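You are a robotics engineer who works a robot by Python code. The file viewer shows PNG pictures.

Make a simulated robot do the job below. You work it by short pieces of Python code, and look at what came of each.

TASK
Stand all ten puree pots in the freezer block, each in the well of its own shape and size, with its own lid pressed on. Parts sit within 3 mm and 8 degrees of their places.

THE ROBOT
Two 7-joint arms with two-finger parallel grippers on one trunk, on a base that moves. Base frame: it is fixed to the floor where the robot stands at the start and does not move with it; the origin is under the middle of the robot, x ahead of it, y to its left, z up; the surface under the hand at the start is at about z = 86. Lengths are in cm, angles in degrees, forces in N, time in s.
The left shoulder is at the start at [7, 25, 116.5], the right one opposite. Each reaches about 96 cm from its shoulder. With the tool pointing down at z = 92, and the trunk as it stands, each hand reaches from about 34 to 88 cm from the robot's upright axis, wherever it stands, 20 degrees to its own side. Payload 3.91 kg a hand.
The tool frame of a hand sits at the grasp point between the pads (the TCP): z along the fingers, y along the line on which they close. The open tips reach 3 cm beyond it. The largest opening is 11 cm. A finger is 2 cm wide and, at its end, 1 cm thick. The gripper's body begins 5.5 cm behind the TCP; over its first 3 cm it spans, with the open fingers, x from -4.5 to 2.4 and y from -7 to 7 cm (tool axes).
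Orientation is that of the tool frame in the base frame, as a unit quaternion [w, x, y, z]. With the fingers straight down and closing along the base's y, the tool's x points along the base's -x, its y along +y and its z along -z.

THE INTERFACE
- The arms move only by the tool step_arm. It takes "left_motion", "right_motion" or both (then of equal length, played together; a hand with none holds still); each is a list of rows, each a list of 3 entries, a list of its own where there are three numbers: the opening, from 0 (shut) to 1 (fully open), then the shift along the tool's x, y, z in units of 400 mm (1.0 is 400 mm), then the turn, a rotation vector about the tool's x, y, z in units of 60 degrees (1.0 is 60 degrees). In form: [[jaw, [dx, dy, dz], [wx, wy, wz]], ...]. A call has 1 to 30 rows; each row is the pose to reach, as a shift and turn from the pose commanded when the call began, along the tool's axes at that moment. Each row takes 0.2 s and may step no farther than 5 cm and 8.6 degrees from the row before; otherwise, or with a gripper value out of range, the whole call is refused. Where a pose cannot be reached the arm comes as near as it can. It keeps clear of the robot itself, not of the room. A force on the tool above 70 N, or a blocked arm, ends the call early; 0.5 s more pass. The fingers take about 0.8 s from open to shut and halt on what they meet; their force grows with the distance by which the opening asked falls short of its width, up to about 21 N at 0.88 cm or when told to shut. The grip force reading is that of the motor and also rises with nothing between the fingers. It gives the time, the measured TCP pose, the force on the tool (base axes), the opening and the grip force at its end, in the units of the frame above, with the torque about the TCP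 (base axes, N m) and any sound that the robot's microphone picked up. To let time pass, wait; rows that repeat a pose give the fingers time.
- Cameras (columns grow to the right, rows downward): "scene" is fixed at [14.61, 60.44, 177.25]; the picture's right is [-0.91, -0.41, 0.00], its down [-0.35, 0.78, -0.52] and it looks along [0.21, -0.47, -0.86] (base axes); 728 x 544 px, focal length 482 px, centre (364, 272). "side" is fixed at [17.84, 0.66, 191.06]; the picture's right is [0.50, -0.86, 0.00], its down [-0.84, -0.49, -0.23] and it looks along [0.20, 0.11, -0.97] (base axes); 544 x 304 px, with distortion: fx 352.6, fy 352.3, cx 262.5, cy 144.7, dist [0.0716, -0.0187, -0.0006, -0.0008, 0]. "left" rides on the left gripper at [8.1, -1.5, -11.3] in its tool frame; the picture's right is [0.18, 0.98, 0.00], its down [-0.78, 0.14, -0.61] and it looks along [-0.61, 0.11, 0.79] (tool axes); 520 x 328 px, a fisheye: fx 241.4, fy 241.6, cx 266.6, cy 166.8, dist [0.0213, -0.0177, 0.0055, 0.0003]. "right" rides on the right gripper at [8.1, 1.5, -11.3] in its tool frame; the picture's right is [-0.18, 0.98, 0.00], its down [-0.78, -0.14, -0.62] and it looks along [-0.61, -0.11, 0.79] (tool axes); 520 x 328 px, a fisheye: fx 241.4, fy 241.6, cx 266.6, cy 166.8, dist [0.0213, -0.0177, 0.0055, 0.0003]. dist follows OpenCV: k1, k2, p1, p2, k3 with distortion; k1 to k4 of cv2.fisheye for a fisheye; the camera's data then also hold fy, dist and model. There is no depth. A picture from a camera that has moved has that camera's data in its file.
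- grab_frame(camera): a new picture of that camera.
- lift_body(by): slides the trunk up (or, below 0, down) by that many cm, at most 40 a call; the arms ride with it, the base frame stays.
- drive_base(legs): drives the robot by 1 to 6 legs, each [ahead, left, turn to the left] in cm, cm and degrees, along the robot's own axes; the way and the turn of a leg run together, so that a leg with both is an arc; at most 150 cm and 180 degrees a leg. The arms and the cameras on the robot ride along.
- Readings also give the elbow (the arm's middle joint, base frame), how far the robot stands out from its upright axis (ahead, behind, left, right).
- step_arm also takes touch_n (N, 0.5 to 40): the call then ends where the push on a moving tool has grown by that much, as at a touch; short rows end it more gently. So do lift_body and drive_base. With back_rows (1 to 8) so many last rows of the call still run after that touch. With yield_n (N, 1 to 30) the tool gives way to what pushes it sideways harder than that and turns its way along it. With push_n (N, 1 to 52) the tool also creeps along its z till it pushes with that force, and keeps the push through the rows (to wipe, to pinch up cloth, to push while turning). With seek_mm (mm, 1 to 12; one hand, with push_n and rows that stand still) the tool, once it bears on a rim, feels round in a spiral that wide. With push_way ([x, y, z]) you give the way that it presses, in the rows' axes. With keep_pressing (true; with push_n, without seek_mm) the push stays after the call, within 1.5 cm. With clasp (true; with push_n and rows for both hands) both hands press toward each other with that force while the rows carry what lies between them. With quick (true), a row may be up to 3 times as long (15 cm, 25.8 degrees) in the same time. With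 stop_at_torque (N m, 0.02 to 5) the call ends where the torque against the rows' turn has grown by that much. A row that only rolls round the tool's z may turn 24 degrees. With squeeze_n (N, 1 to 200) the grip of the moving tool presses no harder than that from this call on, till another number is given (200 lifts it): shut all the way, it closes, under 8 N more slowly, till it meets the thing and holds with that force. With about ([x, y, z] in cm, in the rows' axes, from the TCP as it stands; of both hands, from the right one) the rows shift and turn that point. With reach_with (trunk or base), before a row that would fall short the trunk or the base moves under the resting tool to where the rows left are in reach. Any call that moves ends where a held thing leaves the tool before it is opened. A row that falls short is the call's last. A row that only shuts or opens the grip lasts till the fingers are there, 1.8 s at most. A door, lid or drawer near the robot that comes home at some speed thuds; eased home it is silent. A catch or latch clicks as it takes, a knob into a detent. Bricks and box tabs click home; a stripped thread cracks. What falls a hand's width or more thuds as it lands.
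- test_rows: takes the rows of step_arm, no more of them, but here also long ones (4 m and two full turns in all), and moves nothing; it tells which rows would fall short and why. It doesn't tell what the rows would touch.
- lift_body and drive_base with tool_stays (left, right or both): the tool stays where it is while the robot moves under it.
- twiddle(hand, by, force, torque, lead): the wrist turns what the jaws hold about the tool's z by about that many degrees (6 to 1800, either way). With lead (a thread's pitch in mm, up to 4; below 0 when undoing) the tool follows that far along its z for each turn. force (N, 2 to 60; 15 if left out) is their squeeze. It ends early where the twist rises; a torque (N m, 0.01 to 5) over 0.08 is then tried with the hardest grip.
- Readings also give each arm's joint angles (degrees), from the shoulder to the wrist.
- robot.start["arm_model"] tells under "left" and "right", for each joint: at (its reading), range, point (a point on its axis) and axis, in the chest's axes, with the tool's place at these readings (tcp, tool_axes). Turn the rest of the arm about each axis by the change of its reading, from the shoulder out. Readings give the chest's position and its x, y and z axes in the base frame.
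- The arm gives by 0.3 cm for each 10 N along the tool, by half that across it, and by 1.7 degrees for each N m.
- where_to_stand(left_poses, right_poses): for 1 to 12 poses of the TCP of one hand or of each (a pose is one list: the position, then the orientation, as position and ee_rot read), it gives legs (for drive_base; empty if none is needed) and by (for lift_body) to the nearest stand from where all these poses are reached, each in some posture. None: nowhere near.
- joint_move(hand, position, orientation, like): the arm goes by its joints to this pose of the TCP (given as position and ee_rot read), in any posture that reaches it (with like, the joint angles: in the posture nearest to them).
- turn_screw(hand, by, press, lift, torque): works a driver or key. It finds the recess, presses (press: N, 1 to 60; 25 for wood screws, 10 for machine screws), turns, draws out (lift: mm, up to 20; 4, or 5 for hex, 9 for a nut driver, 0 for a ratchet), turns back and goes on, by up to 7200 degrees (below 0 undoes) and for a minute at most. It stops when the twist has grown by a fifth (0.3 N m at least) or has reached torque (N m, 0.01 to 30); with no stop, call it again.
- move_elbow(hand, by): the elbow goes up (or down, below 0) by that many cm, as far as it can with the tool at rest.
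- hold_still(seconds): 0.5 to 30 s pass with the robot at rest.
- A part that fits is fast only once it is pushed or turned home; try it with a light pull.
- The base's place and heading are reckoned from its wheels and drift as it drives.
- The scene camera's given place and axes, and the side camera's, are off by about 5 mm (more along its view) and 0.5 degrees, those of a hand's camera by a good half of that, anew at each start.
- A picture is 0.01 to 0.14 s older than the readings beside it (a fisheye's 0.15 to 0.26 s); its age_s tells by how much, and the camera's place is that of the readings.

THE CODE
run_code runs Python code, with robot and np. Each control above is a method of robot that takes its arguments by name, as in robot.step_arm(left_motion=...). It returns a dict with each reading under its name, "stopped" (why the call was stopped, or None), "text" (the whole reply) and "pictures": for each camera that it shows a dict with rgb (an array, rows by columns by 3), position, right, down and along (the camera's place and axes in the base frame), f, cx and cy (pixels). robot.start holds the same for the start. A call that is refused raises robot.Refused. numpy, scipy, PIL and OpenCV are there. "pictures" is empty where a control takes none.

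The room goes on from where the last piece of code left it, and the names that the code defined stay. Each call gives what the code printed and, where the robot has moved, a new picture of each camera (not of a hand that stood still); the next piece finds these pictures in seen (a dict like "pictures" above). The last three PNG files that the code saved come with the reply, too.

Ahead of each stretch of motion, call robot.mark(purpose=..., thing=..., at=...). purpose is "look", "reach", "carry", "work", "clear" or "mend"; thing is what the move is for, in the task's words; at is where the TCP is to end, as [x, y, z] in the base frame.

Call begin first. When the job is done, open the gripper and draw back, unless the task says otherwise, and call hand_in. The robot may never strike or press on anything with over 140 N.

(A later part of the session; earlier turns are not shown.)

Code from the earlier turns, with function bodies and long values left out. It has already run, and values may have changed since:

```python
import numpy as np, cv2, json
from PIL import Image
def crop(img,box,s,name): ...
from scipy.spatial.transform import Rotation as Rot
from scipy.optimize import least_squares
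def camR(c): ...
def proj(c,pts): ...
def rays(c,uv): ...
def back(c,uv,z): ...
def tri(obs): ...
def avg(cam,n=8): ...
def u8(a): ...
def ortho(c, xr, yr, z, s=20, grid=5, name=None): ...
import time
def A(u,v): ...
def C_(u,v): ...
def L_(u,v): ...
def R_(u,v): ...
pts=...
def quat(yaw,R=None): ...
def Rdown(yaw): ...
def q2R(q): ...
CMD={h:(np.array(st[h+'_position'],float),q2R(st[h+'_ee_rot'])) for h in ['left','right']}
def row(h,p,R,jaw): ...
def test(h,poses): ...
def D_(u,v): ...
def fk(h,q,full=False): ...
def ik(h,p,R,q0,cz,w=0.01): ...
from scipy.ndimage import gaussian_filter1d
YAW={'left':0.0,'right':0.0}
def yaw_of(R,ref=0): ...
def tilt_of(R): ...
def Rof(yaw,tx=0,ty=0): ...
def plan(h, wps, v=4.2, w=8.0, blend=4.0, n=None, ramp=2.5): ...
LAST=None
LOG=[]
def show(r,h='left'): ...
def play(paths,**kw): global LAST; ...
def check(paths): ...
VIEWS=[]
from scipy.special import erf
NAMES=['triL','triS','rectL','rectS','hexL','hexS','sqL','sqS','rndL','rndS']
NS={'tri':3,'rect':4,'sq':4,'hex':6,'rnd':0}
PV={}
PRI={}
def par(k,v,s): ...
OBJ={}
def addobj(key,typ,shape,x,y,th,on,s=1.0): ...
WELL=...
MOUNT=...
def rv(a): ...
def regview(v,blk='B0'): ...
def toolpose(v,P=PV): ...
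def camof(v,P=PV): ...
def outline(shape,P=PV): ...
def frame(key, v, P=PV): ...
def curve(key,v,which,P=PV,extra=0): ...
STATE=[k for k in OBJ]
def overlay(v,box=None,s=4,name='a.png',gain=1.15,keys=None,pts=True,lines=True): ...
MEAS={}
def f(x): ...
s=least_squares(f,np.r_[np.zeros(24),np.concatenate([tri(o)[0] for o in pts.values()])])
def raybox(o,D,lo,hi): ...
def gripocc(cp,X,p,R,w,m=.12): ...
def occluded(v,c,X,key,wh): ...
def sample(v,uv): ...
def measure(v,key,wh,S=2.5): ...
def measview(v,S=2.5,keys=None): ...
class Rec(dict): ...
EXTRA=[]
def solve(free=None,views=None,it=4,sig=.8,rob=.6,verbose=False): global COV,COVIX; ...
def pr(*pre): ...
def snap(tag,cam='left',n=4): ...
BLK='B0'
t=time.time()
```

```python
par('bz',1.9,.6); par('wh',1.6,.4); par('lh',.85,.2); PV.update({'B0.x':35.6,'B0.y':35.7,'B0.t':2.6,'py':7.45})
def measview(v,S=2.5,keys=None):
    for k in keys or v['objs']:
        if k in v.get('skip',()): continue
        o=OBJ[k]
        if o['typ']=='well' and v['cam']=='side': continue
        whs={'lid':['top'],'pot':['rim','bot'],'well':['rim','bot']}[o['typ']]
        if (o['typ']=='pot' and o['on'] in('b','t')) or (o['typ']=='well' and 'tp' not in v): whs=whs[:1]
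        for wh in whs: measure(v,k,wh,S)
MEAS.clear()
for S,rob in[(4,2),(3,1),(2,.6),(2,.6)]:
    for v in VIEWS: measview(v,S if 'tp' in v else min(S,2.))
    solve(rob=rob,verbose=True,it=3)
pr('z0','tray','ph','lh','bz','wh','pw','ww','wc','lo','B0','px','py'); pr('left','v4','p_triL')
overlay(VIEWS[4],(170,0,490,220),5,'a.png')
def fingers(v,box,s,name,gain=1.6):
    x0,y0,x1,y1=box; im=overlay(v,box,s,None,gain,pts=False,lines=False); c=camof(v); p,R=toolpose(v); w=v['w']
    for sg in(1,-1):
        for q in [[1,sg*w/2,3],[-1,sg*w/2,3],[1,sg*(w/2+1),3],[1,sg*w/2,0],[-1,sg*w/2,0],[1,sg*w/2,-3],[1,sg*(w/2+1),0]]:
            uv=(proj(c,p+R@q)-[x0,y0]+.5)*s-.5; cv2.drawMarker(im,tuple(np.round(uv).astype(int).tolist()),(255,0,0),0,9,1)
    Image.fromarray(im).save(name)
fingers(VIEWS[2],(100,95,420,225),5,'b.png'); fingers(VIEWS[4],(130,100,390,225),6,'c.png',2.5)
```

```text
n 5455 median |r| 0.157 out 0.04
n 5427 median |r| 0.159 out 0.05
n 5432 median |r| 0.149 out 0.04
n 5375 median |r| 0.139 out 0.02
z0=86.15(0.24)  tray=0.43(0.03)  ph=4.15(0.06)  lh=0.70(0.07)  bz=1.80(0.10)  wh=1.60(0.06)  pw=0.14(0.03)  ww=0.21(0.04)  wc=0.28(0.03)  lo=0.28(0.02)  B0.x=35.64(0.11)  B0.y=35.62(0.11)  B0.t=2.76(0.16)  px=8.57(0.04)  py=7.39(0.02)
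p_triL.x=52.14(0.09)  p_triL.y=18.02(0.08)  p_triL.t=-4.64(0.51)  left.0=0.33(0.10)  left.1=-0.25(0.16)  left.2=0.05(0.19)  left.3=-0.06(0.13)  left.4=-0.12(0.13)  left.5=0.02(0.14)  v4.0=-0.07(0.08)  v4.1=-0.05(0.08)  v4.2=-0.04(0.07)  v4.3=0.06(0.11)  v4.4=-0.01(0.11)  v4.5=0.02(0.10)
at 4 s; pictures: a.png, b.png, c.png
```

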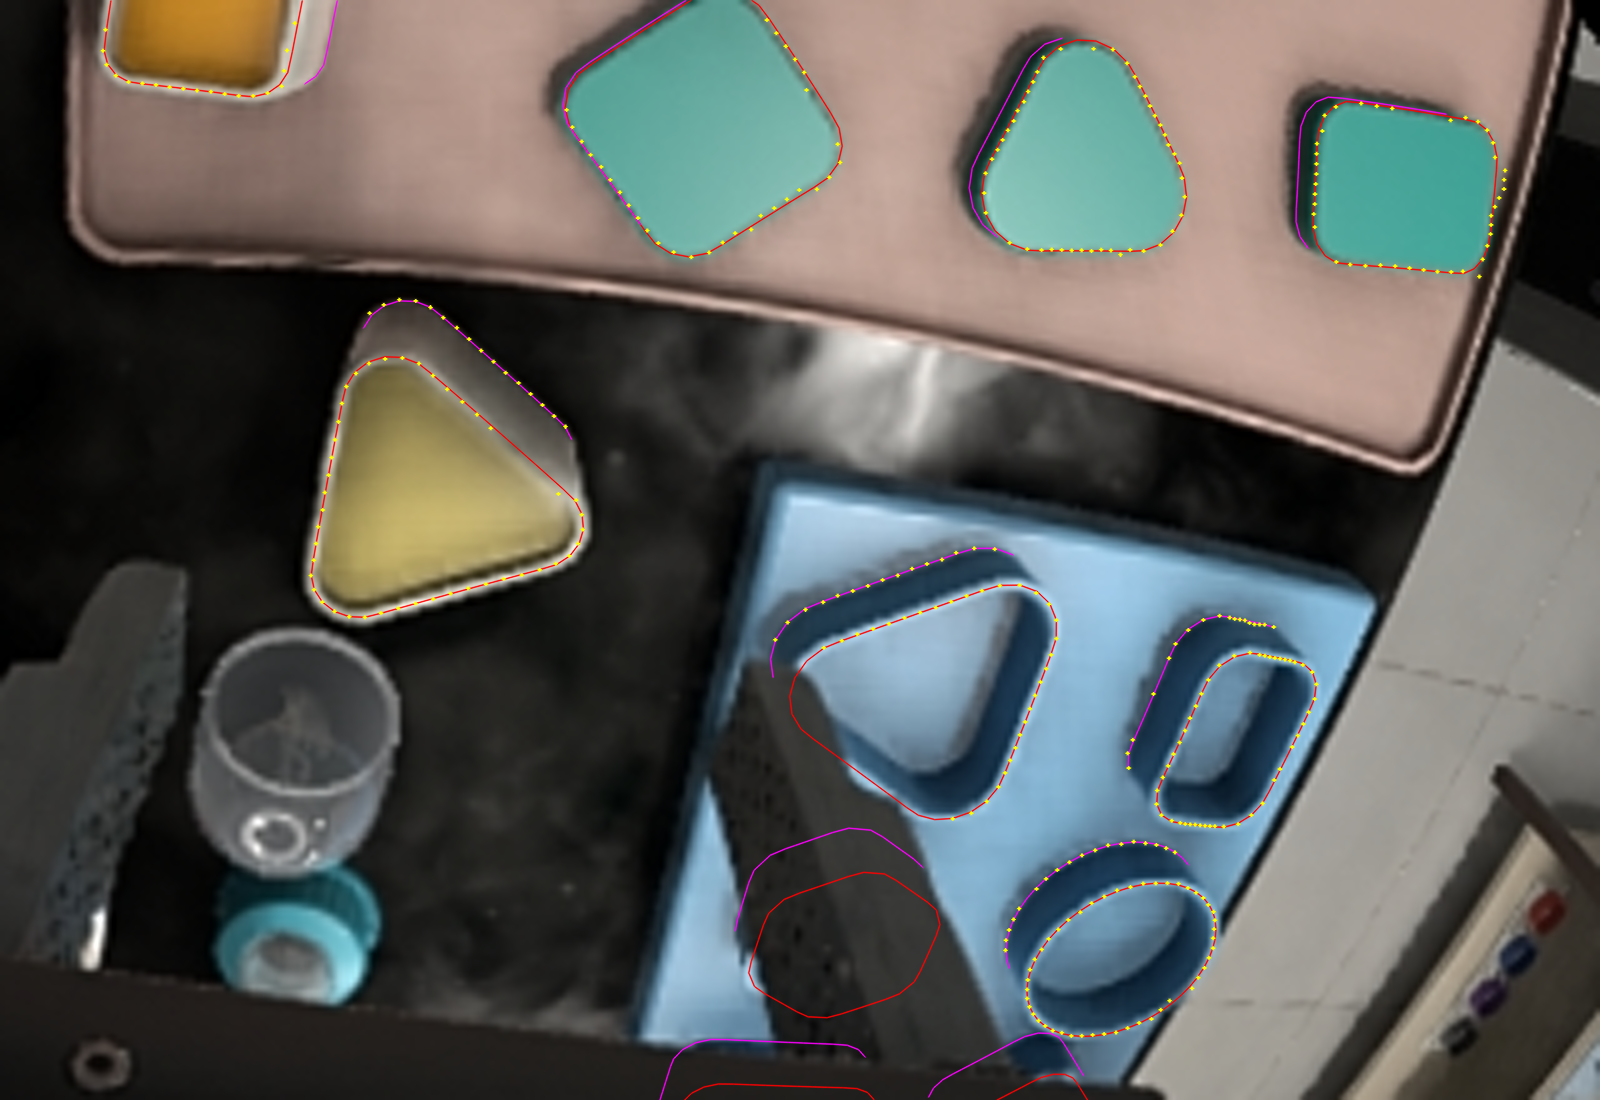

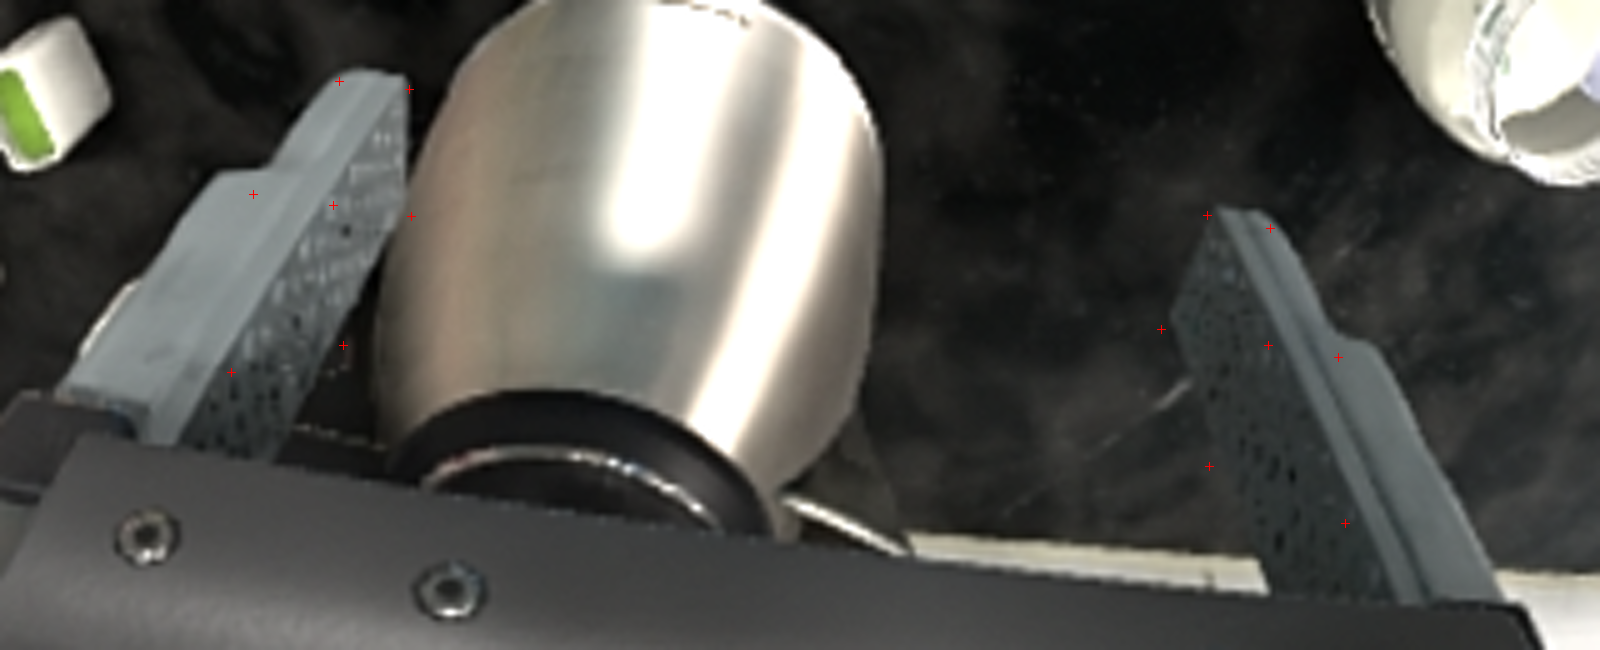

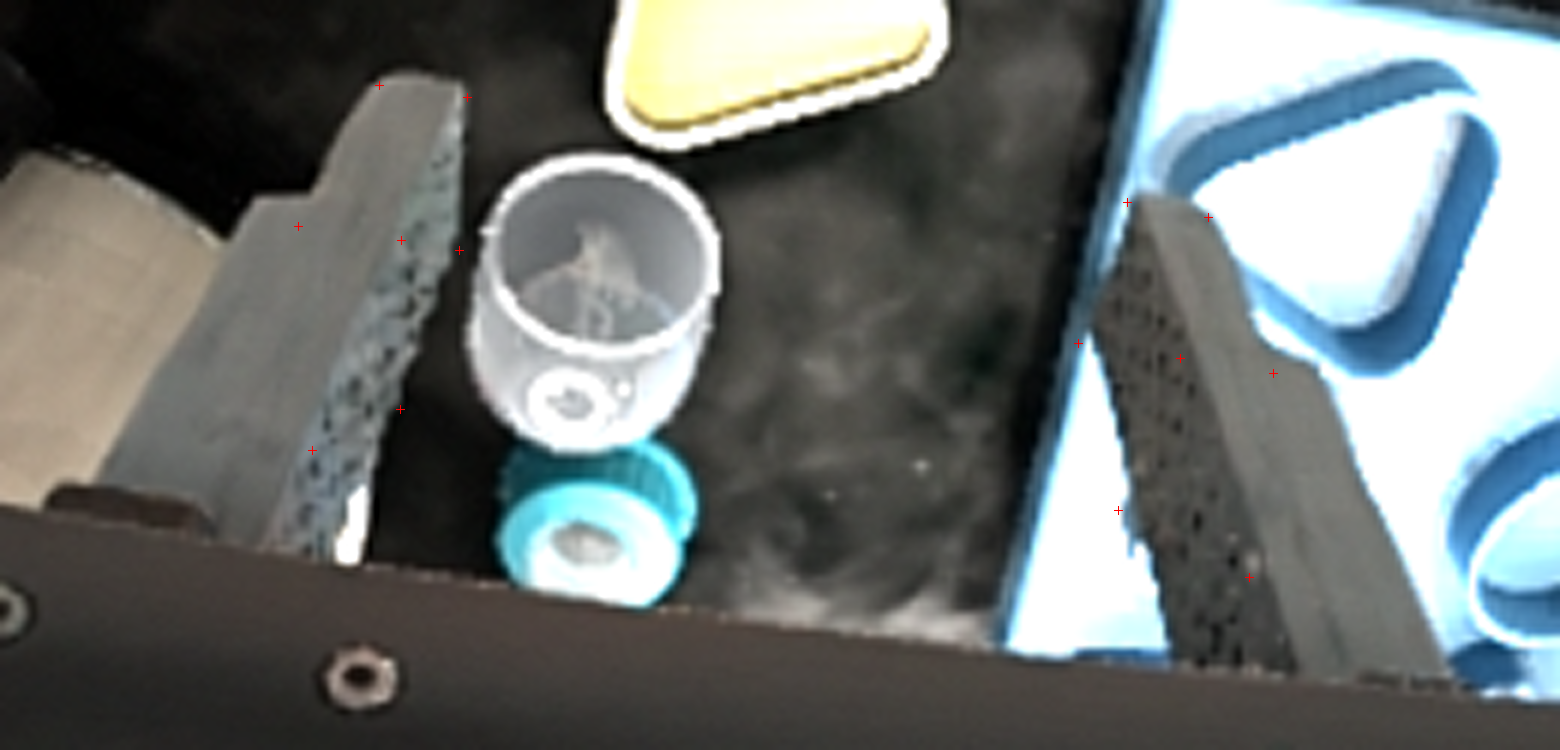

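```python
def pix(box,s,u,v): return np.array([box[0]+(u+.5)/s-.5,box[1]+(v+.5)/s-.5])
FC=[(2,-1,1,pix((100,95),5,406,77)),(2,-1,-1,pix((100,95),5,404,212)),(2,1,1,pix((100,95),5,1218,208)),(2,1,-1,pix((100,95),5,1171,317)),
    (4,-1,1,pix((130,100),6,464,83)),(4,-1,-1,pix((130,100),6,455,248)),(4,1,1,pix((130,100),6,1140,194)),(4,1,-1,pix((130,100),6,1092,323))]
par('f.x',1,.1);par('f.z',3,.05);par('f.g',0,.1);par('s.x',2.4,.15);par('s.z',-6.7,.6);par('s.a',3,1);par('s.b',5.5,1)
def fing(P):
    r=[]
    for vid,sg,sx,uv in FC:
        v=VIEWS[vid]; p,R=toolpose(v,P); w={2:11.0,4:7.47}[vid]
        r.append((proj(camof(v,P),p+R@[sx*P['f.x'],sg*(w/2+P['f.g']),P['f.z']])-uv)/.8)
    v=VIEWS[2]; p,R=toolpose(v,P)
    for y,uv in [(-P['s.b'],L_(387,607)),(-P['s.a'],L_(570,639)),(P['s.a'],L_(1033,691)),(P['s.b'],L_(1179,697))]:
        r.append((proj(camof(v,P),p+R@[P['s.x'],y,P['s.z']])-uv)/.8)
    return np.concatenate(r)
EXTRA[:]=[fing]
for S,rob in[(2,.6),(2,.5)]:
    for v in VIEWS: measview(v,S)
    solve(rob=rob,verbose=True,it=3)
print((fing(PV)*.8).round(1))
pr('z0','tray','ph','lh','bz','wh','pw','ww','wc','lo','B0','px','py'); pr('left','v4','f.','s.'); pr(*NAMES)
for k in STATE:
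    o,R,H,_,_=frame(k,VIEWS[4]); print(k,o.round(2),'%.1f'%np.degrees(np.arctan2(R[1,0],R[0,0])))
print(toolpose(VIEWS[2])[0],toolpose(VIEWS[4])[0])
overlay(VIEWS[6],(180,180,420,500),4,'a.png');overlay(VIEWS[7],(120,20,430,250),5,'b.png');overlay(VIEWS[2],(0,0,420,180),4,'c.png');
```

```text
n 5361 median |r| 0.141 out 0.02
n 5347 median |r| 0.140 out 0.02
[ 0.1  0.5  0.8 -0.8 -0.3 -0.3 -0.1  0.8 -0.3  0.3 -0.1 -1.4 -0.  -0.4
 -0.2  1.8  0.1 -0.1 -0.1  0.1 -0.1 -0.1  0.1  0.1]
z0=86.24(0.16)  tray=0.43(0.03)  ph=4.15(0.06)  lh=0.71(0.07)  bz=1.80(0.10)  wh=1.60(0.06)  pw=0.14(0.03)  ww=0.21(0.04)  wc=0.28(0.03)  lo=0.28(0.02)  B0.x=35.73(0.09)  B0.y=35.68(0.10)  B0.t=2.65(0.15)  px=8.57(0.04)  py=7.39(0.02)
left.0=0.28(0.03)  left.1=-0.13(0.05)  left.2=0.06(0.13)  left.3=-0.05(0.13)  left.4=-0.09(0.12)  left.5=-0.12(0.10)  v4.0=-0.05(0.07)  v4.1=-0.10(0.07)  v4.2=-0.04(0.07)  v4.3=0.03(0.11)  v4.4=-0.03(0.11)  v4.5=0.04(0.10)  f.x=1.01(0.02)  f.z=3.00(0.05)  f.g=0.09(0.04)  s.x=2.40(0.11)  s.z=-6.41(0.12)  s.a=2.53(0.06)  s.b=4.61(0.10)
triL.a=1.98(0.02)  triL.b=0.00(0.30)  triL.r=0.95(0.03)  triS.a=1.63(0.02)  triS.b=0.00(0.30)  triS.r=0.95(0.03)  rectL.a=2.58(0.02)  rectL.b=1.62(0.02)  rectL.r=0.69(0.06)  rectS.a=2.12(0.02)  rectS.b=1.40(0.02)  rectS.r=0.72(0.07)  hexL.a=2.41(0.02)  hexL.b=0.00(0.30)  hexL.r=0.71(0.12)  hexS.a=1.98(0.02)  hexS.b=0.00(0.30)  hexS.r=0.68(0.12)  sqL.a=2.33(0.02)  sqL.b=0.00(0.30)  sqL.r=0.69(0.09)  sqS.a=1.90(0.02)  sqS.b=0.00(0.30)  sqS.r=0.64(0.07)  rndL.a=2.55(0.02)  rndL.b=0.00(0.30)  rndL.r=0.65(0.15)  rndS.a=2.11(0.02)  rndS.b=0.00(0.30)  rndS.r=0.65(0.15)
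p_triL [52.19 18.06 86.24] -4.7
p_triS [48.23  3.81 86.66] 60.4
p_rectL [56.79  8.39 86.66] 85.9
p_rectS [66.34  6.41 86.24] 21.3
p_hexL [55.83 -7.93 86.66] 30.6
p_hexS [49.05 -7.82 86.66] 11.9
p_sqL [77.41 -2.37 86.24] 52.6
p_sqS [ 55.57 -22.3   86.66] 6.0
p_rndL [67.4  -2.02 86.24] -0.0
p_rndS [78.2   9.03 86.24] -3.5
l_sqS [48.03 10.54 86.66] 45.4
l_triS [40.19  9.19 86.66] 106.8
l_rndL [40.46  0.66 86.66] 5.3
l_hexS [40.82 -7.49 86.66] 35.2
l_rndS [ 42.61 -15.23  86.66] -0.0
l_hexL [ 41.55 -23.86  86.66] 35.2
l_rectL [31.84  6.77 86.66] 17.0
l_rectS [33.15 -7.81 86.66] 87.2
l_triL [ 33.55 -16.01  86.66] 81.2
l_sqL [ 68.85 -10.12  86.24] 33.9
w_triL [40.7  21.12 88.04] 62.6
w_hexS [40.35 28.5  88.04] 2.6
w_rectL [40.01 35.87 88.04] 2.7
w_rndS [39.67 43.25 88.04] 2.7
w_sqL [39.33 50.63 88.04] 2.6
w_rectS [32.14 20.73 88.04] 92.6
w_rndL [31.8  28.1  88.04] 2.7
w_sqS [31.46 35.48 88.04] 47.7
w_hexL [31.11 42.86 88.04] 32.7
w_triS [30.77 50.23 88.04] 2.7
[ 53.82014146  34.28925866 114.021399  ] [ 51.51961233  17.68711209 100.14042825]
at 4 s; pictures: a.png, b.png, c.png
```

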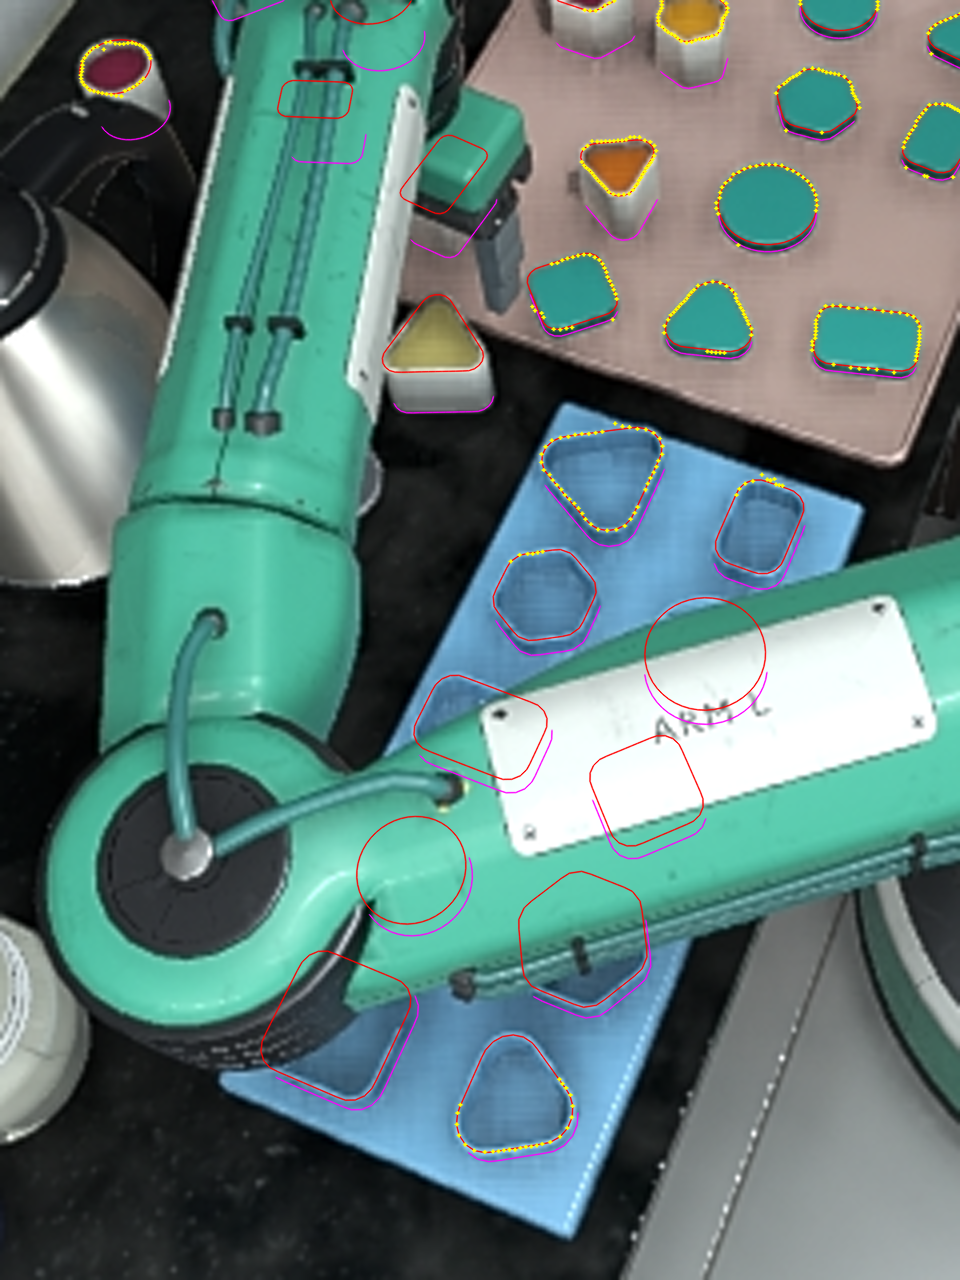

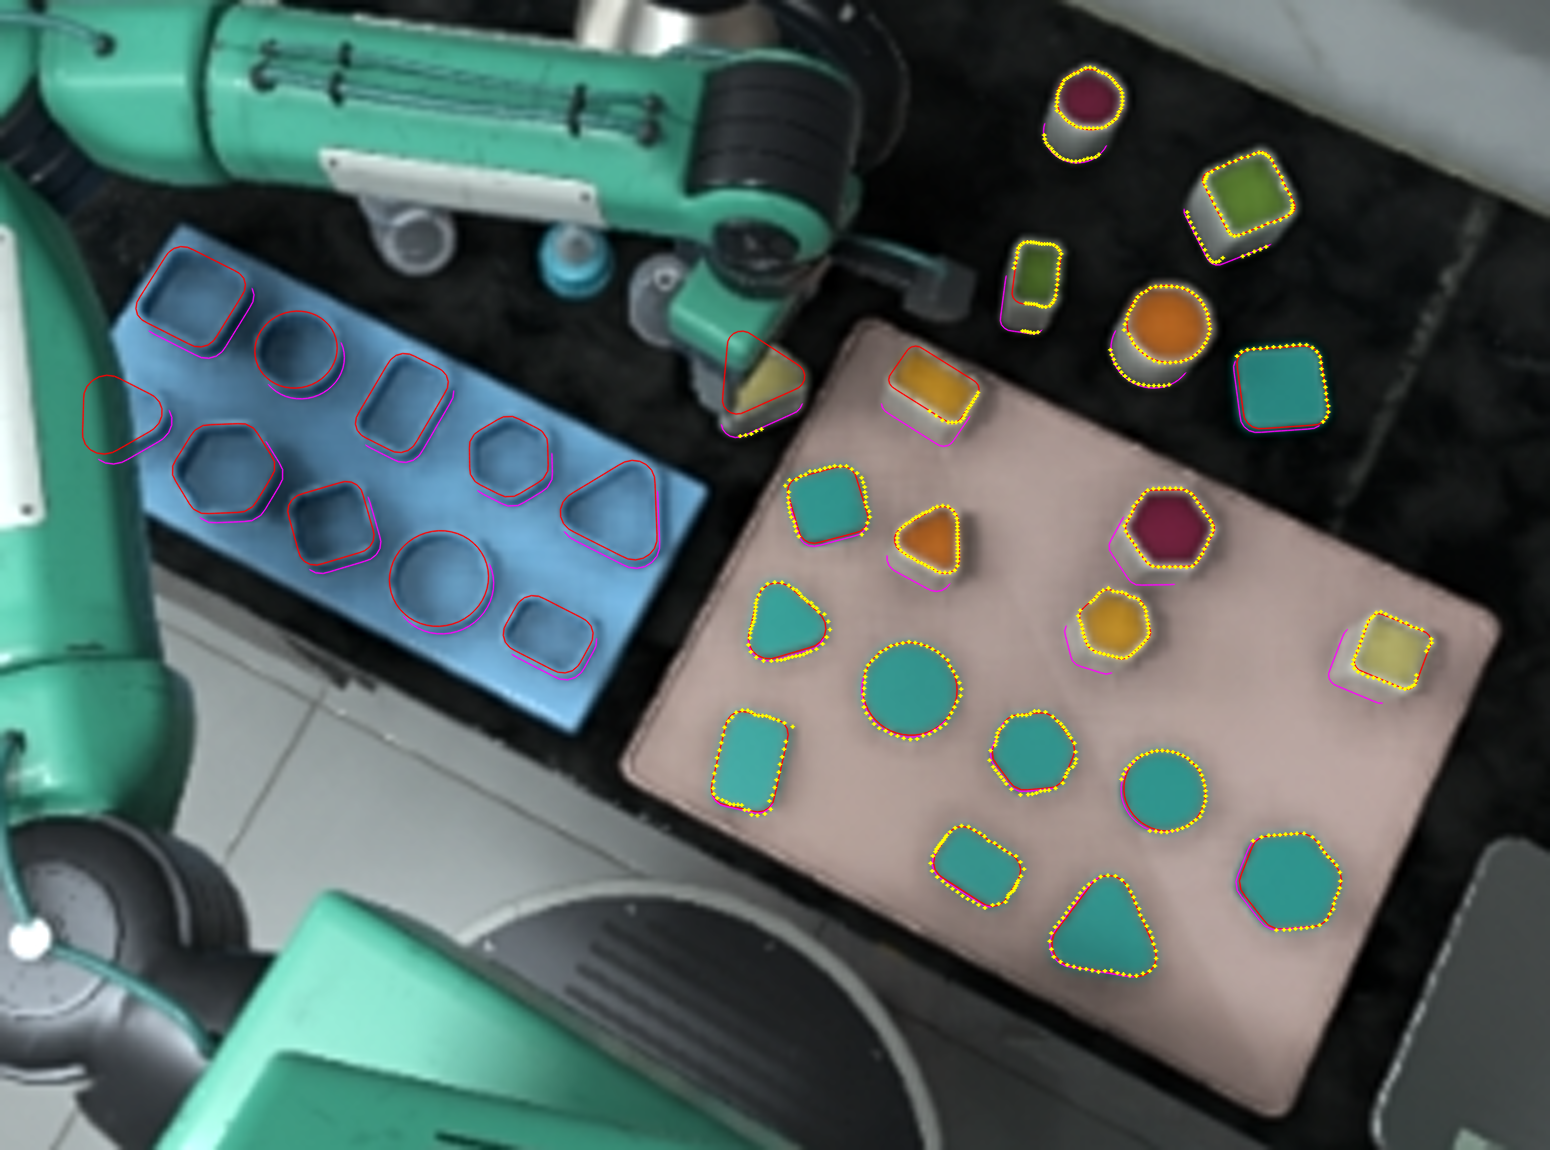

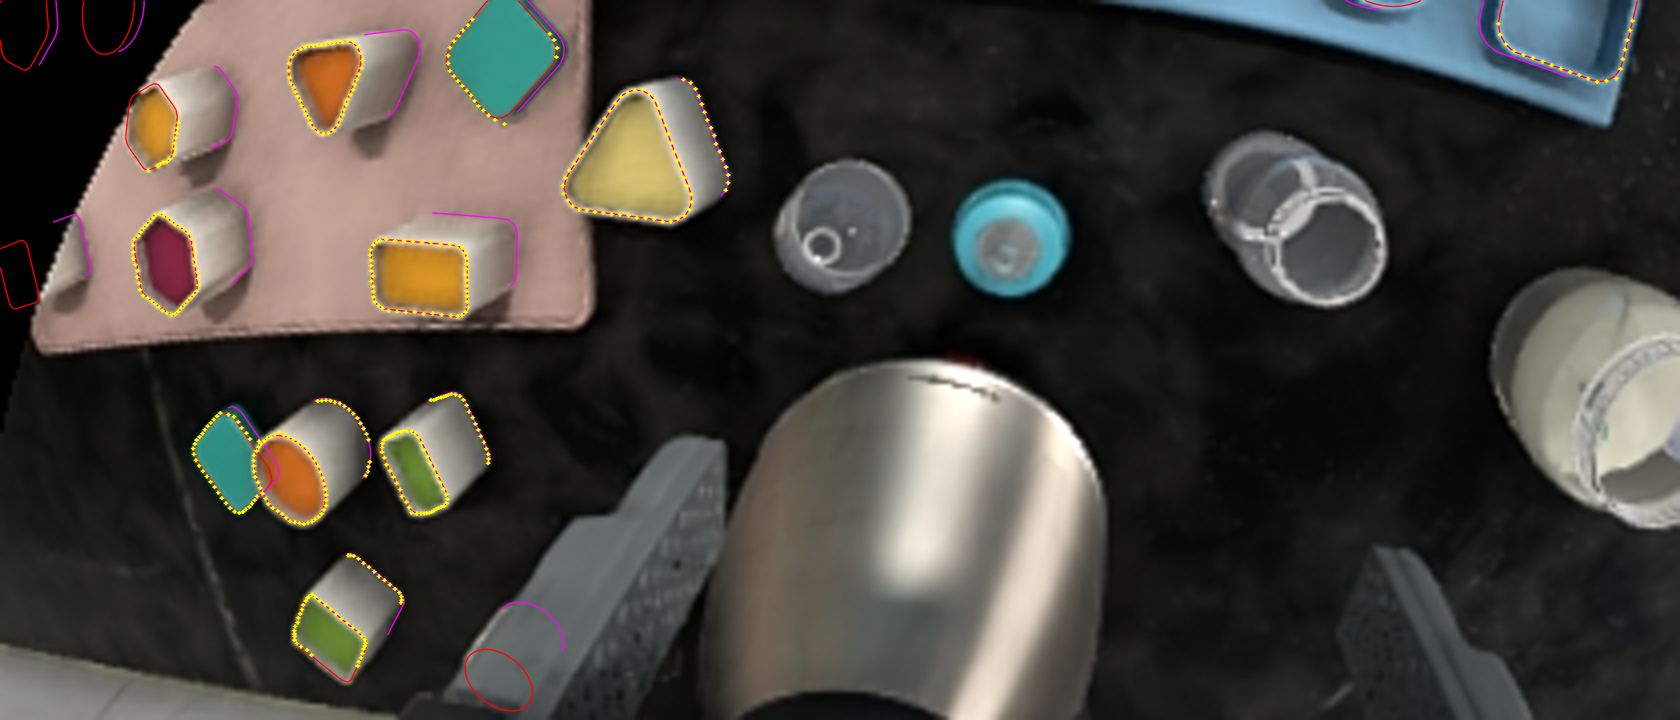

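```python
OFF=np.zeros(6)
def sync(v):
    global OFF
    p,R=toolpose(v); pc,Rc=CMD['left']
    OFF=np.r_[p-pc,yaw_of(R,YAW['left'])-yaw_of(Rc,YAW['left']),tilt_of(R)-tilt_of(Rc)]
    print('true',p.round(2),'yaw %.2f'%yaw_of(R,YAW['left']),'tilt',tilt_of(R).round(2),'OFF',OFF.round(2))
def W(x,y,z,yaw,op=None,tx=0,ty=0): return [x-OFF[0],y-OFF[1],z-OFF[2],yaw-OFF[3],op,tx-OFF[4],ty-OFF[5]]
def go(wps,tail=None,head=None,kw={},**pk):
    p=plan('left',wps,**pk)
    for j in tail or []:
        a=p[-1].copy()
        if j is not None: a[4]=j/11.
        p=np.vstack([p,a])
    tx=check({'left':p})
    if not tx.startswith('every'): raise RuntimeError(tx)
    return play({'left':p},**kw)
def look(tag,S0=4,full=True):
    v=snap(tag); pre='v%d.'%v['id']; held=[k+'.' for k in v['objs'] if OBJ[k]['on']=='hand']
    for S,rob in[(S0,1.5),(2.5,.8)]:
        measview(v,S); solve(lambda k:k.startswith(tuple([pre]+held)),[v['id']],it=3,rob=rob)
    measview(v,2)
    if full: solve(it=2,rob=.5)
    else: solve(lambda k:k.startswith(tuple([pre]+held)),[v['id']],it=3,rob=.5)
    print('view',v['id'],' '.join('%s:%d/%.2f'%(k[1],len(m['r']),np.median(np.abs(m['r']))) for k,m in MEAS.items() if k[0]==v['id'] and k[2]!='bot'))
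    sync(v); return v
def pose(key,v=None):
    o,R,H,_,_=frame(key,v or VIEWS[-1]); return o,np.degrees(np.arctan2(R[1,0],R[0,0]))
def grasp_of(key,yaw):
    # nearest hand yaw that closes across flats; TCP xy and width
    o,t=pose(key); s=OBJ[key]['shape']; n=NS[s[:-1]]
    if n: per={3:60,4:90,6:60}[n]; yaw=yaw+((t-90-yaw+per/2)%per-per/2)
    d=np.array([np.cos(np.radians(yaw+90)),np.sin(np.radians(yaw+90))]); X=(curve(key,VIEWS[-1],'top')[0][:,:2]-o[:2])@d
    return o[:2]+d*(X.max()+X.min())/2,o[2],yaw,X.max()-X.min()
sync(VIEWS[4])
xy,z,yaw,wd=grasp_of('p_triL',88); print(xy,z,yaw,wd)
robot.mark(purpose='reach',thing='large triangular puree pot',at=[*xy,z+5.15])
r=go([W(*xy,z+9,yaw,7.0),W(*xy,z+5.15,yaw,6.6)],v=3)
v=look('at_triL'); print(grasp_of('p_triL',88)); pr('z0','ph','pw','left','triL','p_triL')
overlay(v,(100,0,500,220),4,'a.png');
```

```text
true [ 51.52  17.69 100.14] yaw 88.06 tilt [ 0.31 -0.05] OFF [-0.28 -0.01  0.14  0.06  0.31 -0.05]
[51.68322794 18.09686353] 86.23616261894992 85.26781017610406 4.971117464214331
t 5.8 pos [51.81, 18.0, 93.16] yaw 84.89 tilt [-1.16 -2.3 ] | cmd [51.96 18.11 91.25] 85.21 | F [-6.9, 1.5, 38.2] M [-0.29, -1.11, -0.07] w 6.48 gf 0.1
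   q [81.8, 45.9, -86.6, 115.0, 82.3, -88.2, 153.9] elbow [36.08, 52.33, 112.34] chest [-0.16, -0.14, 116.23] stopped None
   extra {"left joints allow a turn about the tool's z of": [320.0, -20.0]}
view 8 p_rectL:19/0.11 l_sqS:32/0.33 l_triS:47/0.41 l_rectL:23/0.30 w_triL:40/0.10 w_rectS:48/0.09 w_rndL:14/0.10
true [51.69 18.01 93.19] yaw 84.98 tilt [-1.15 -2.12] OFF [-0.27 -0.1   1.95 -0.23 -0.85 -2.16]
(array([51.7456426 , 18.09909891]), np.float64(86.19119471164625), np.float64(85.2612273850682), np.float64(4.975181025761907))
triL.a=1.98(0.02)  triL.b=0.00(0.30)  triL.r=0.96(0.03)  z0=86.19(0.15)  ph=4.15(0.06)  pw=0.14(0.03)  p_triL.x=52.25(0.06)  p_triL.y=18.06(0.07)  p_triL.t=-4.74(0.51)  left.0=0.27(0.03)  left.1=-0.14(0.05)  left.2=0.08(0.13)  left.3=-0.00(0.12)  left.4=-0.15(0.11)  left.5=-0.12(0.10)
at 6 s; pictures: scene, left, side, a.png
```

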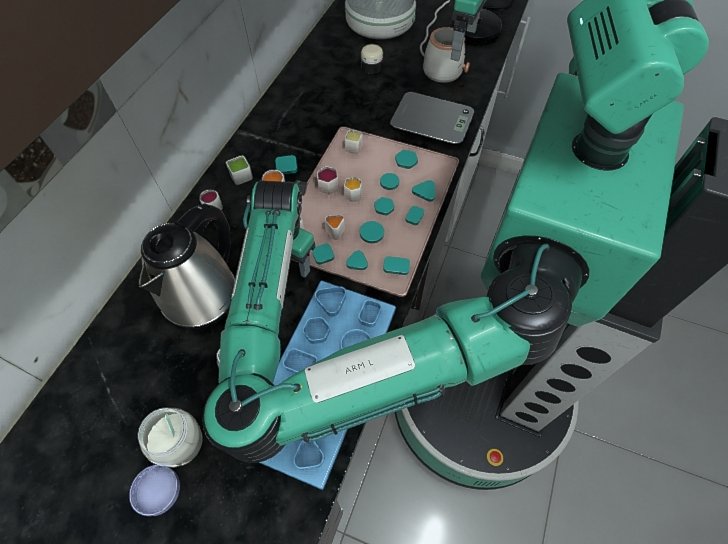

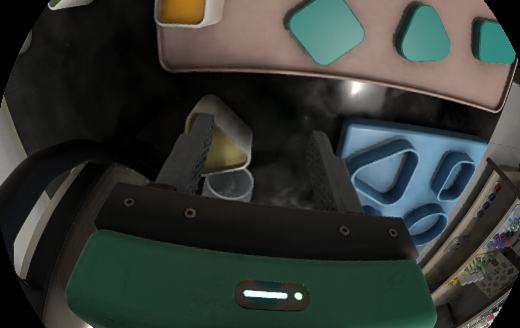

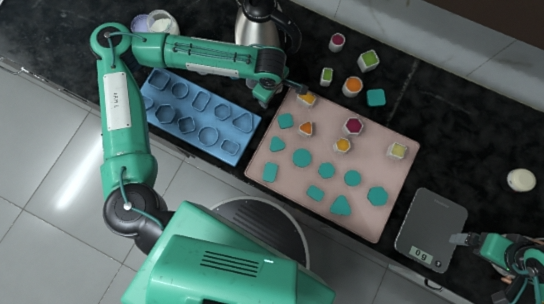

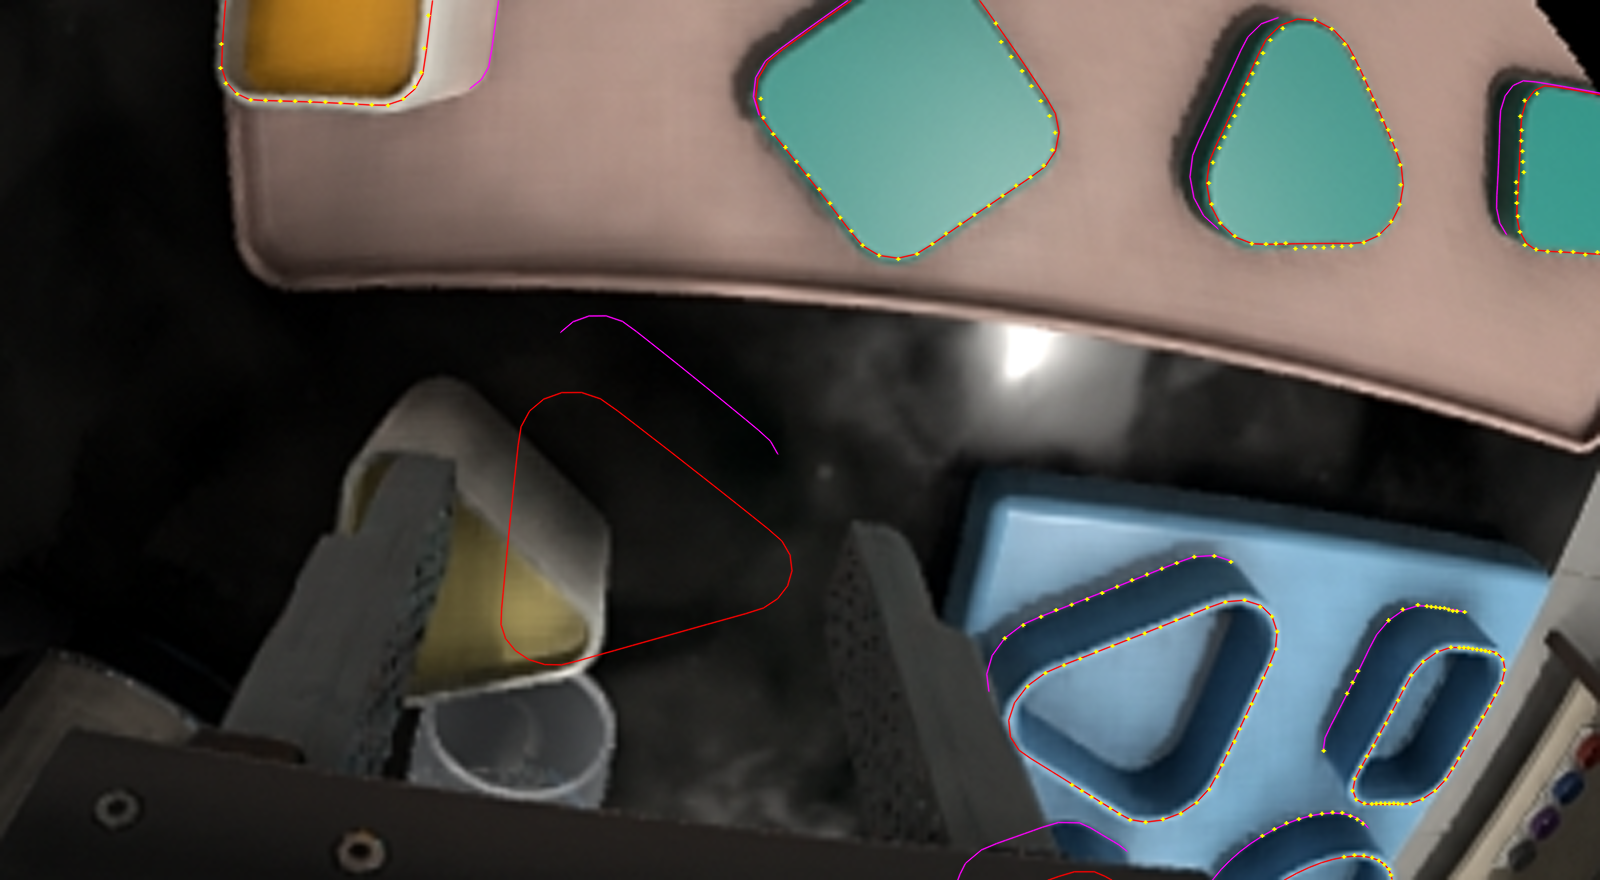

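```python
CNT={}
def replace(old,on,x,y,t,s=1.0,views=(),**ex):
    o=OBJ[old]; base=o['typ'][0]+'_'+o['shape']; CNT[base]=CNT.get(base,0)+1; key='%s#%d'%(base,CNT[base])
    addobj(key,o['typ'],o['shape'],x,y,t,on,s)
    for k,(a,b) in ex.items(): par(key+'.'+k,a,b)
    STATE[STATE.index(old)]=key
    for v in views:
        v['objs'][v['objs'].index(old)]=key
        for wh in('rim','top','bot'): MEAS.pop((v['id'],old,wh),None)
    return key
def cur(base): return [k for k in STATE if k.split('#')[0]==base][0]
k=replace('p_triL','c',55.2,18.3,-4.7,views=[v]); v['skip']=[k]
OFF=np.array([-.28,-.05,.14,.06,.3,-.05])
robot.mark(purpose='mend',thing='large triangular puree pot',at=[51.7,18.1,97.5])
r=go([W(51.68,18.1,97.5,85.27,7.0)],v=3)
v=snap('off_triL'); vs=snap('off_triL','side'); vc=snap('off_triL','scene')
overlay(v,(100,0,500,220),4,'a.png'); overlay(vs,(120,20,430,250),5,'b.png');
```

```text
t 7.4 pos [51.8, 18.22, 97.74] yaw 85.06 tilt [-0.17 -0.15] | cmd [51.96 18.15 97.36] 85.21 | F [0.4, 0.2, -0.5] M [0.04, 0.03, 0.01] w 7.08 gf 0.1
   q [86.5, 45.5, -84.7, 114.7, 88.7, -93.2, 154.2] elbow [36.47, 51.91, 114.67] chest [0.35, 0.01, 116.21] stopped None
   extra {"left joints allow a turn about the tool's z of": [320.0, -10.0]}
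at 7 s; pictures: scene, left, side, a.png, b.png
```

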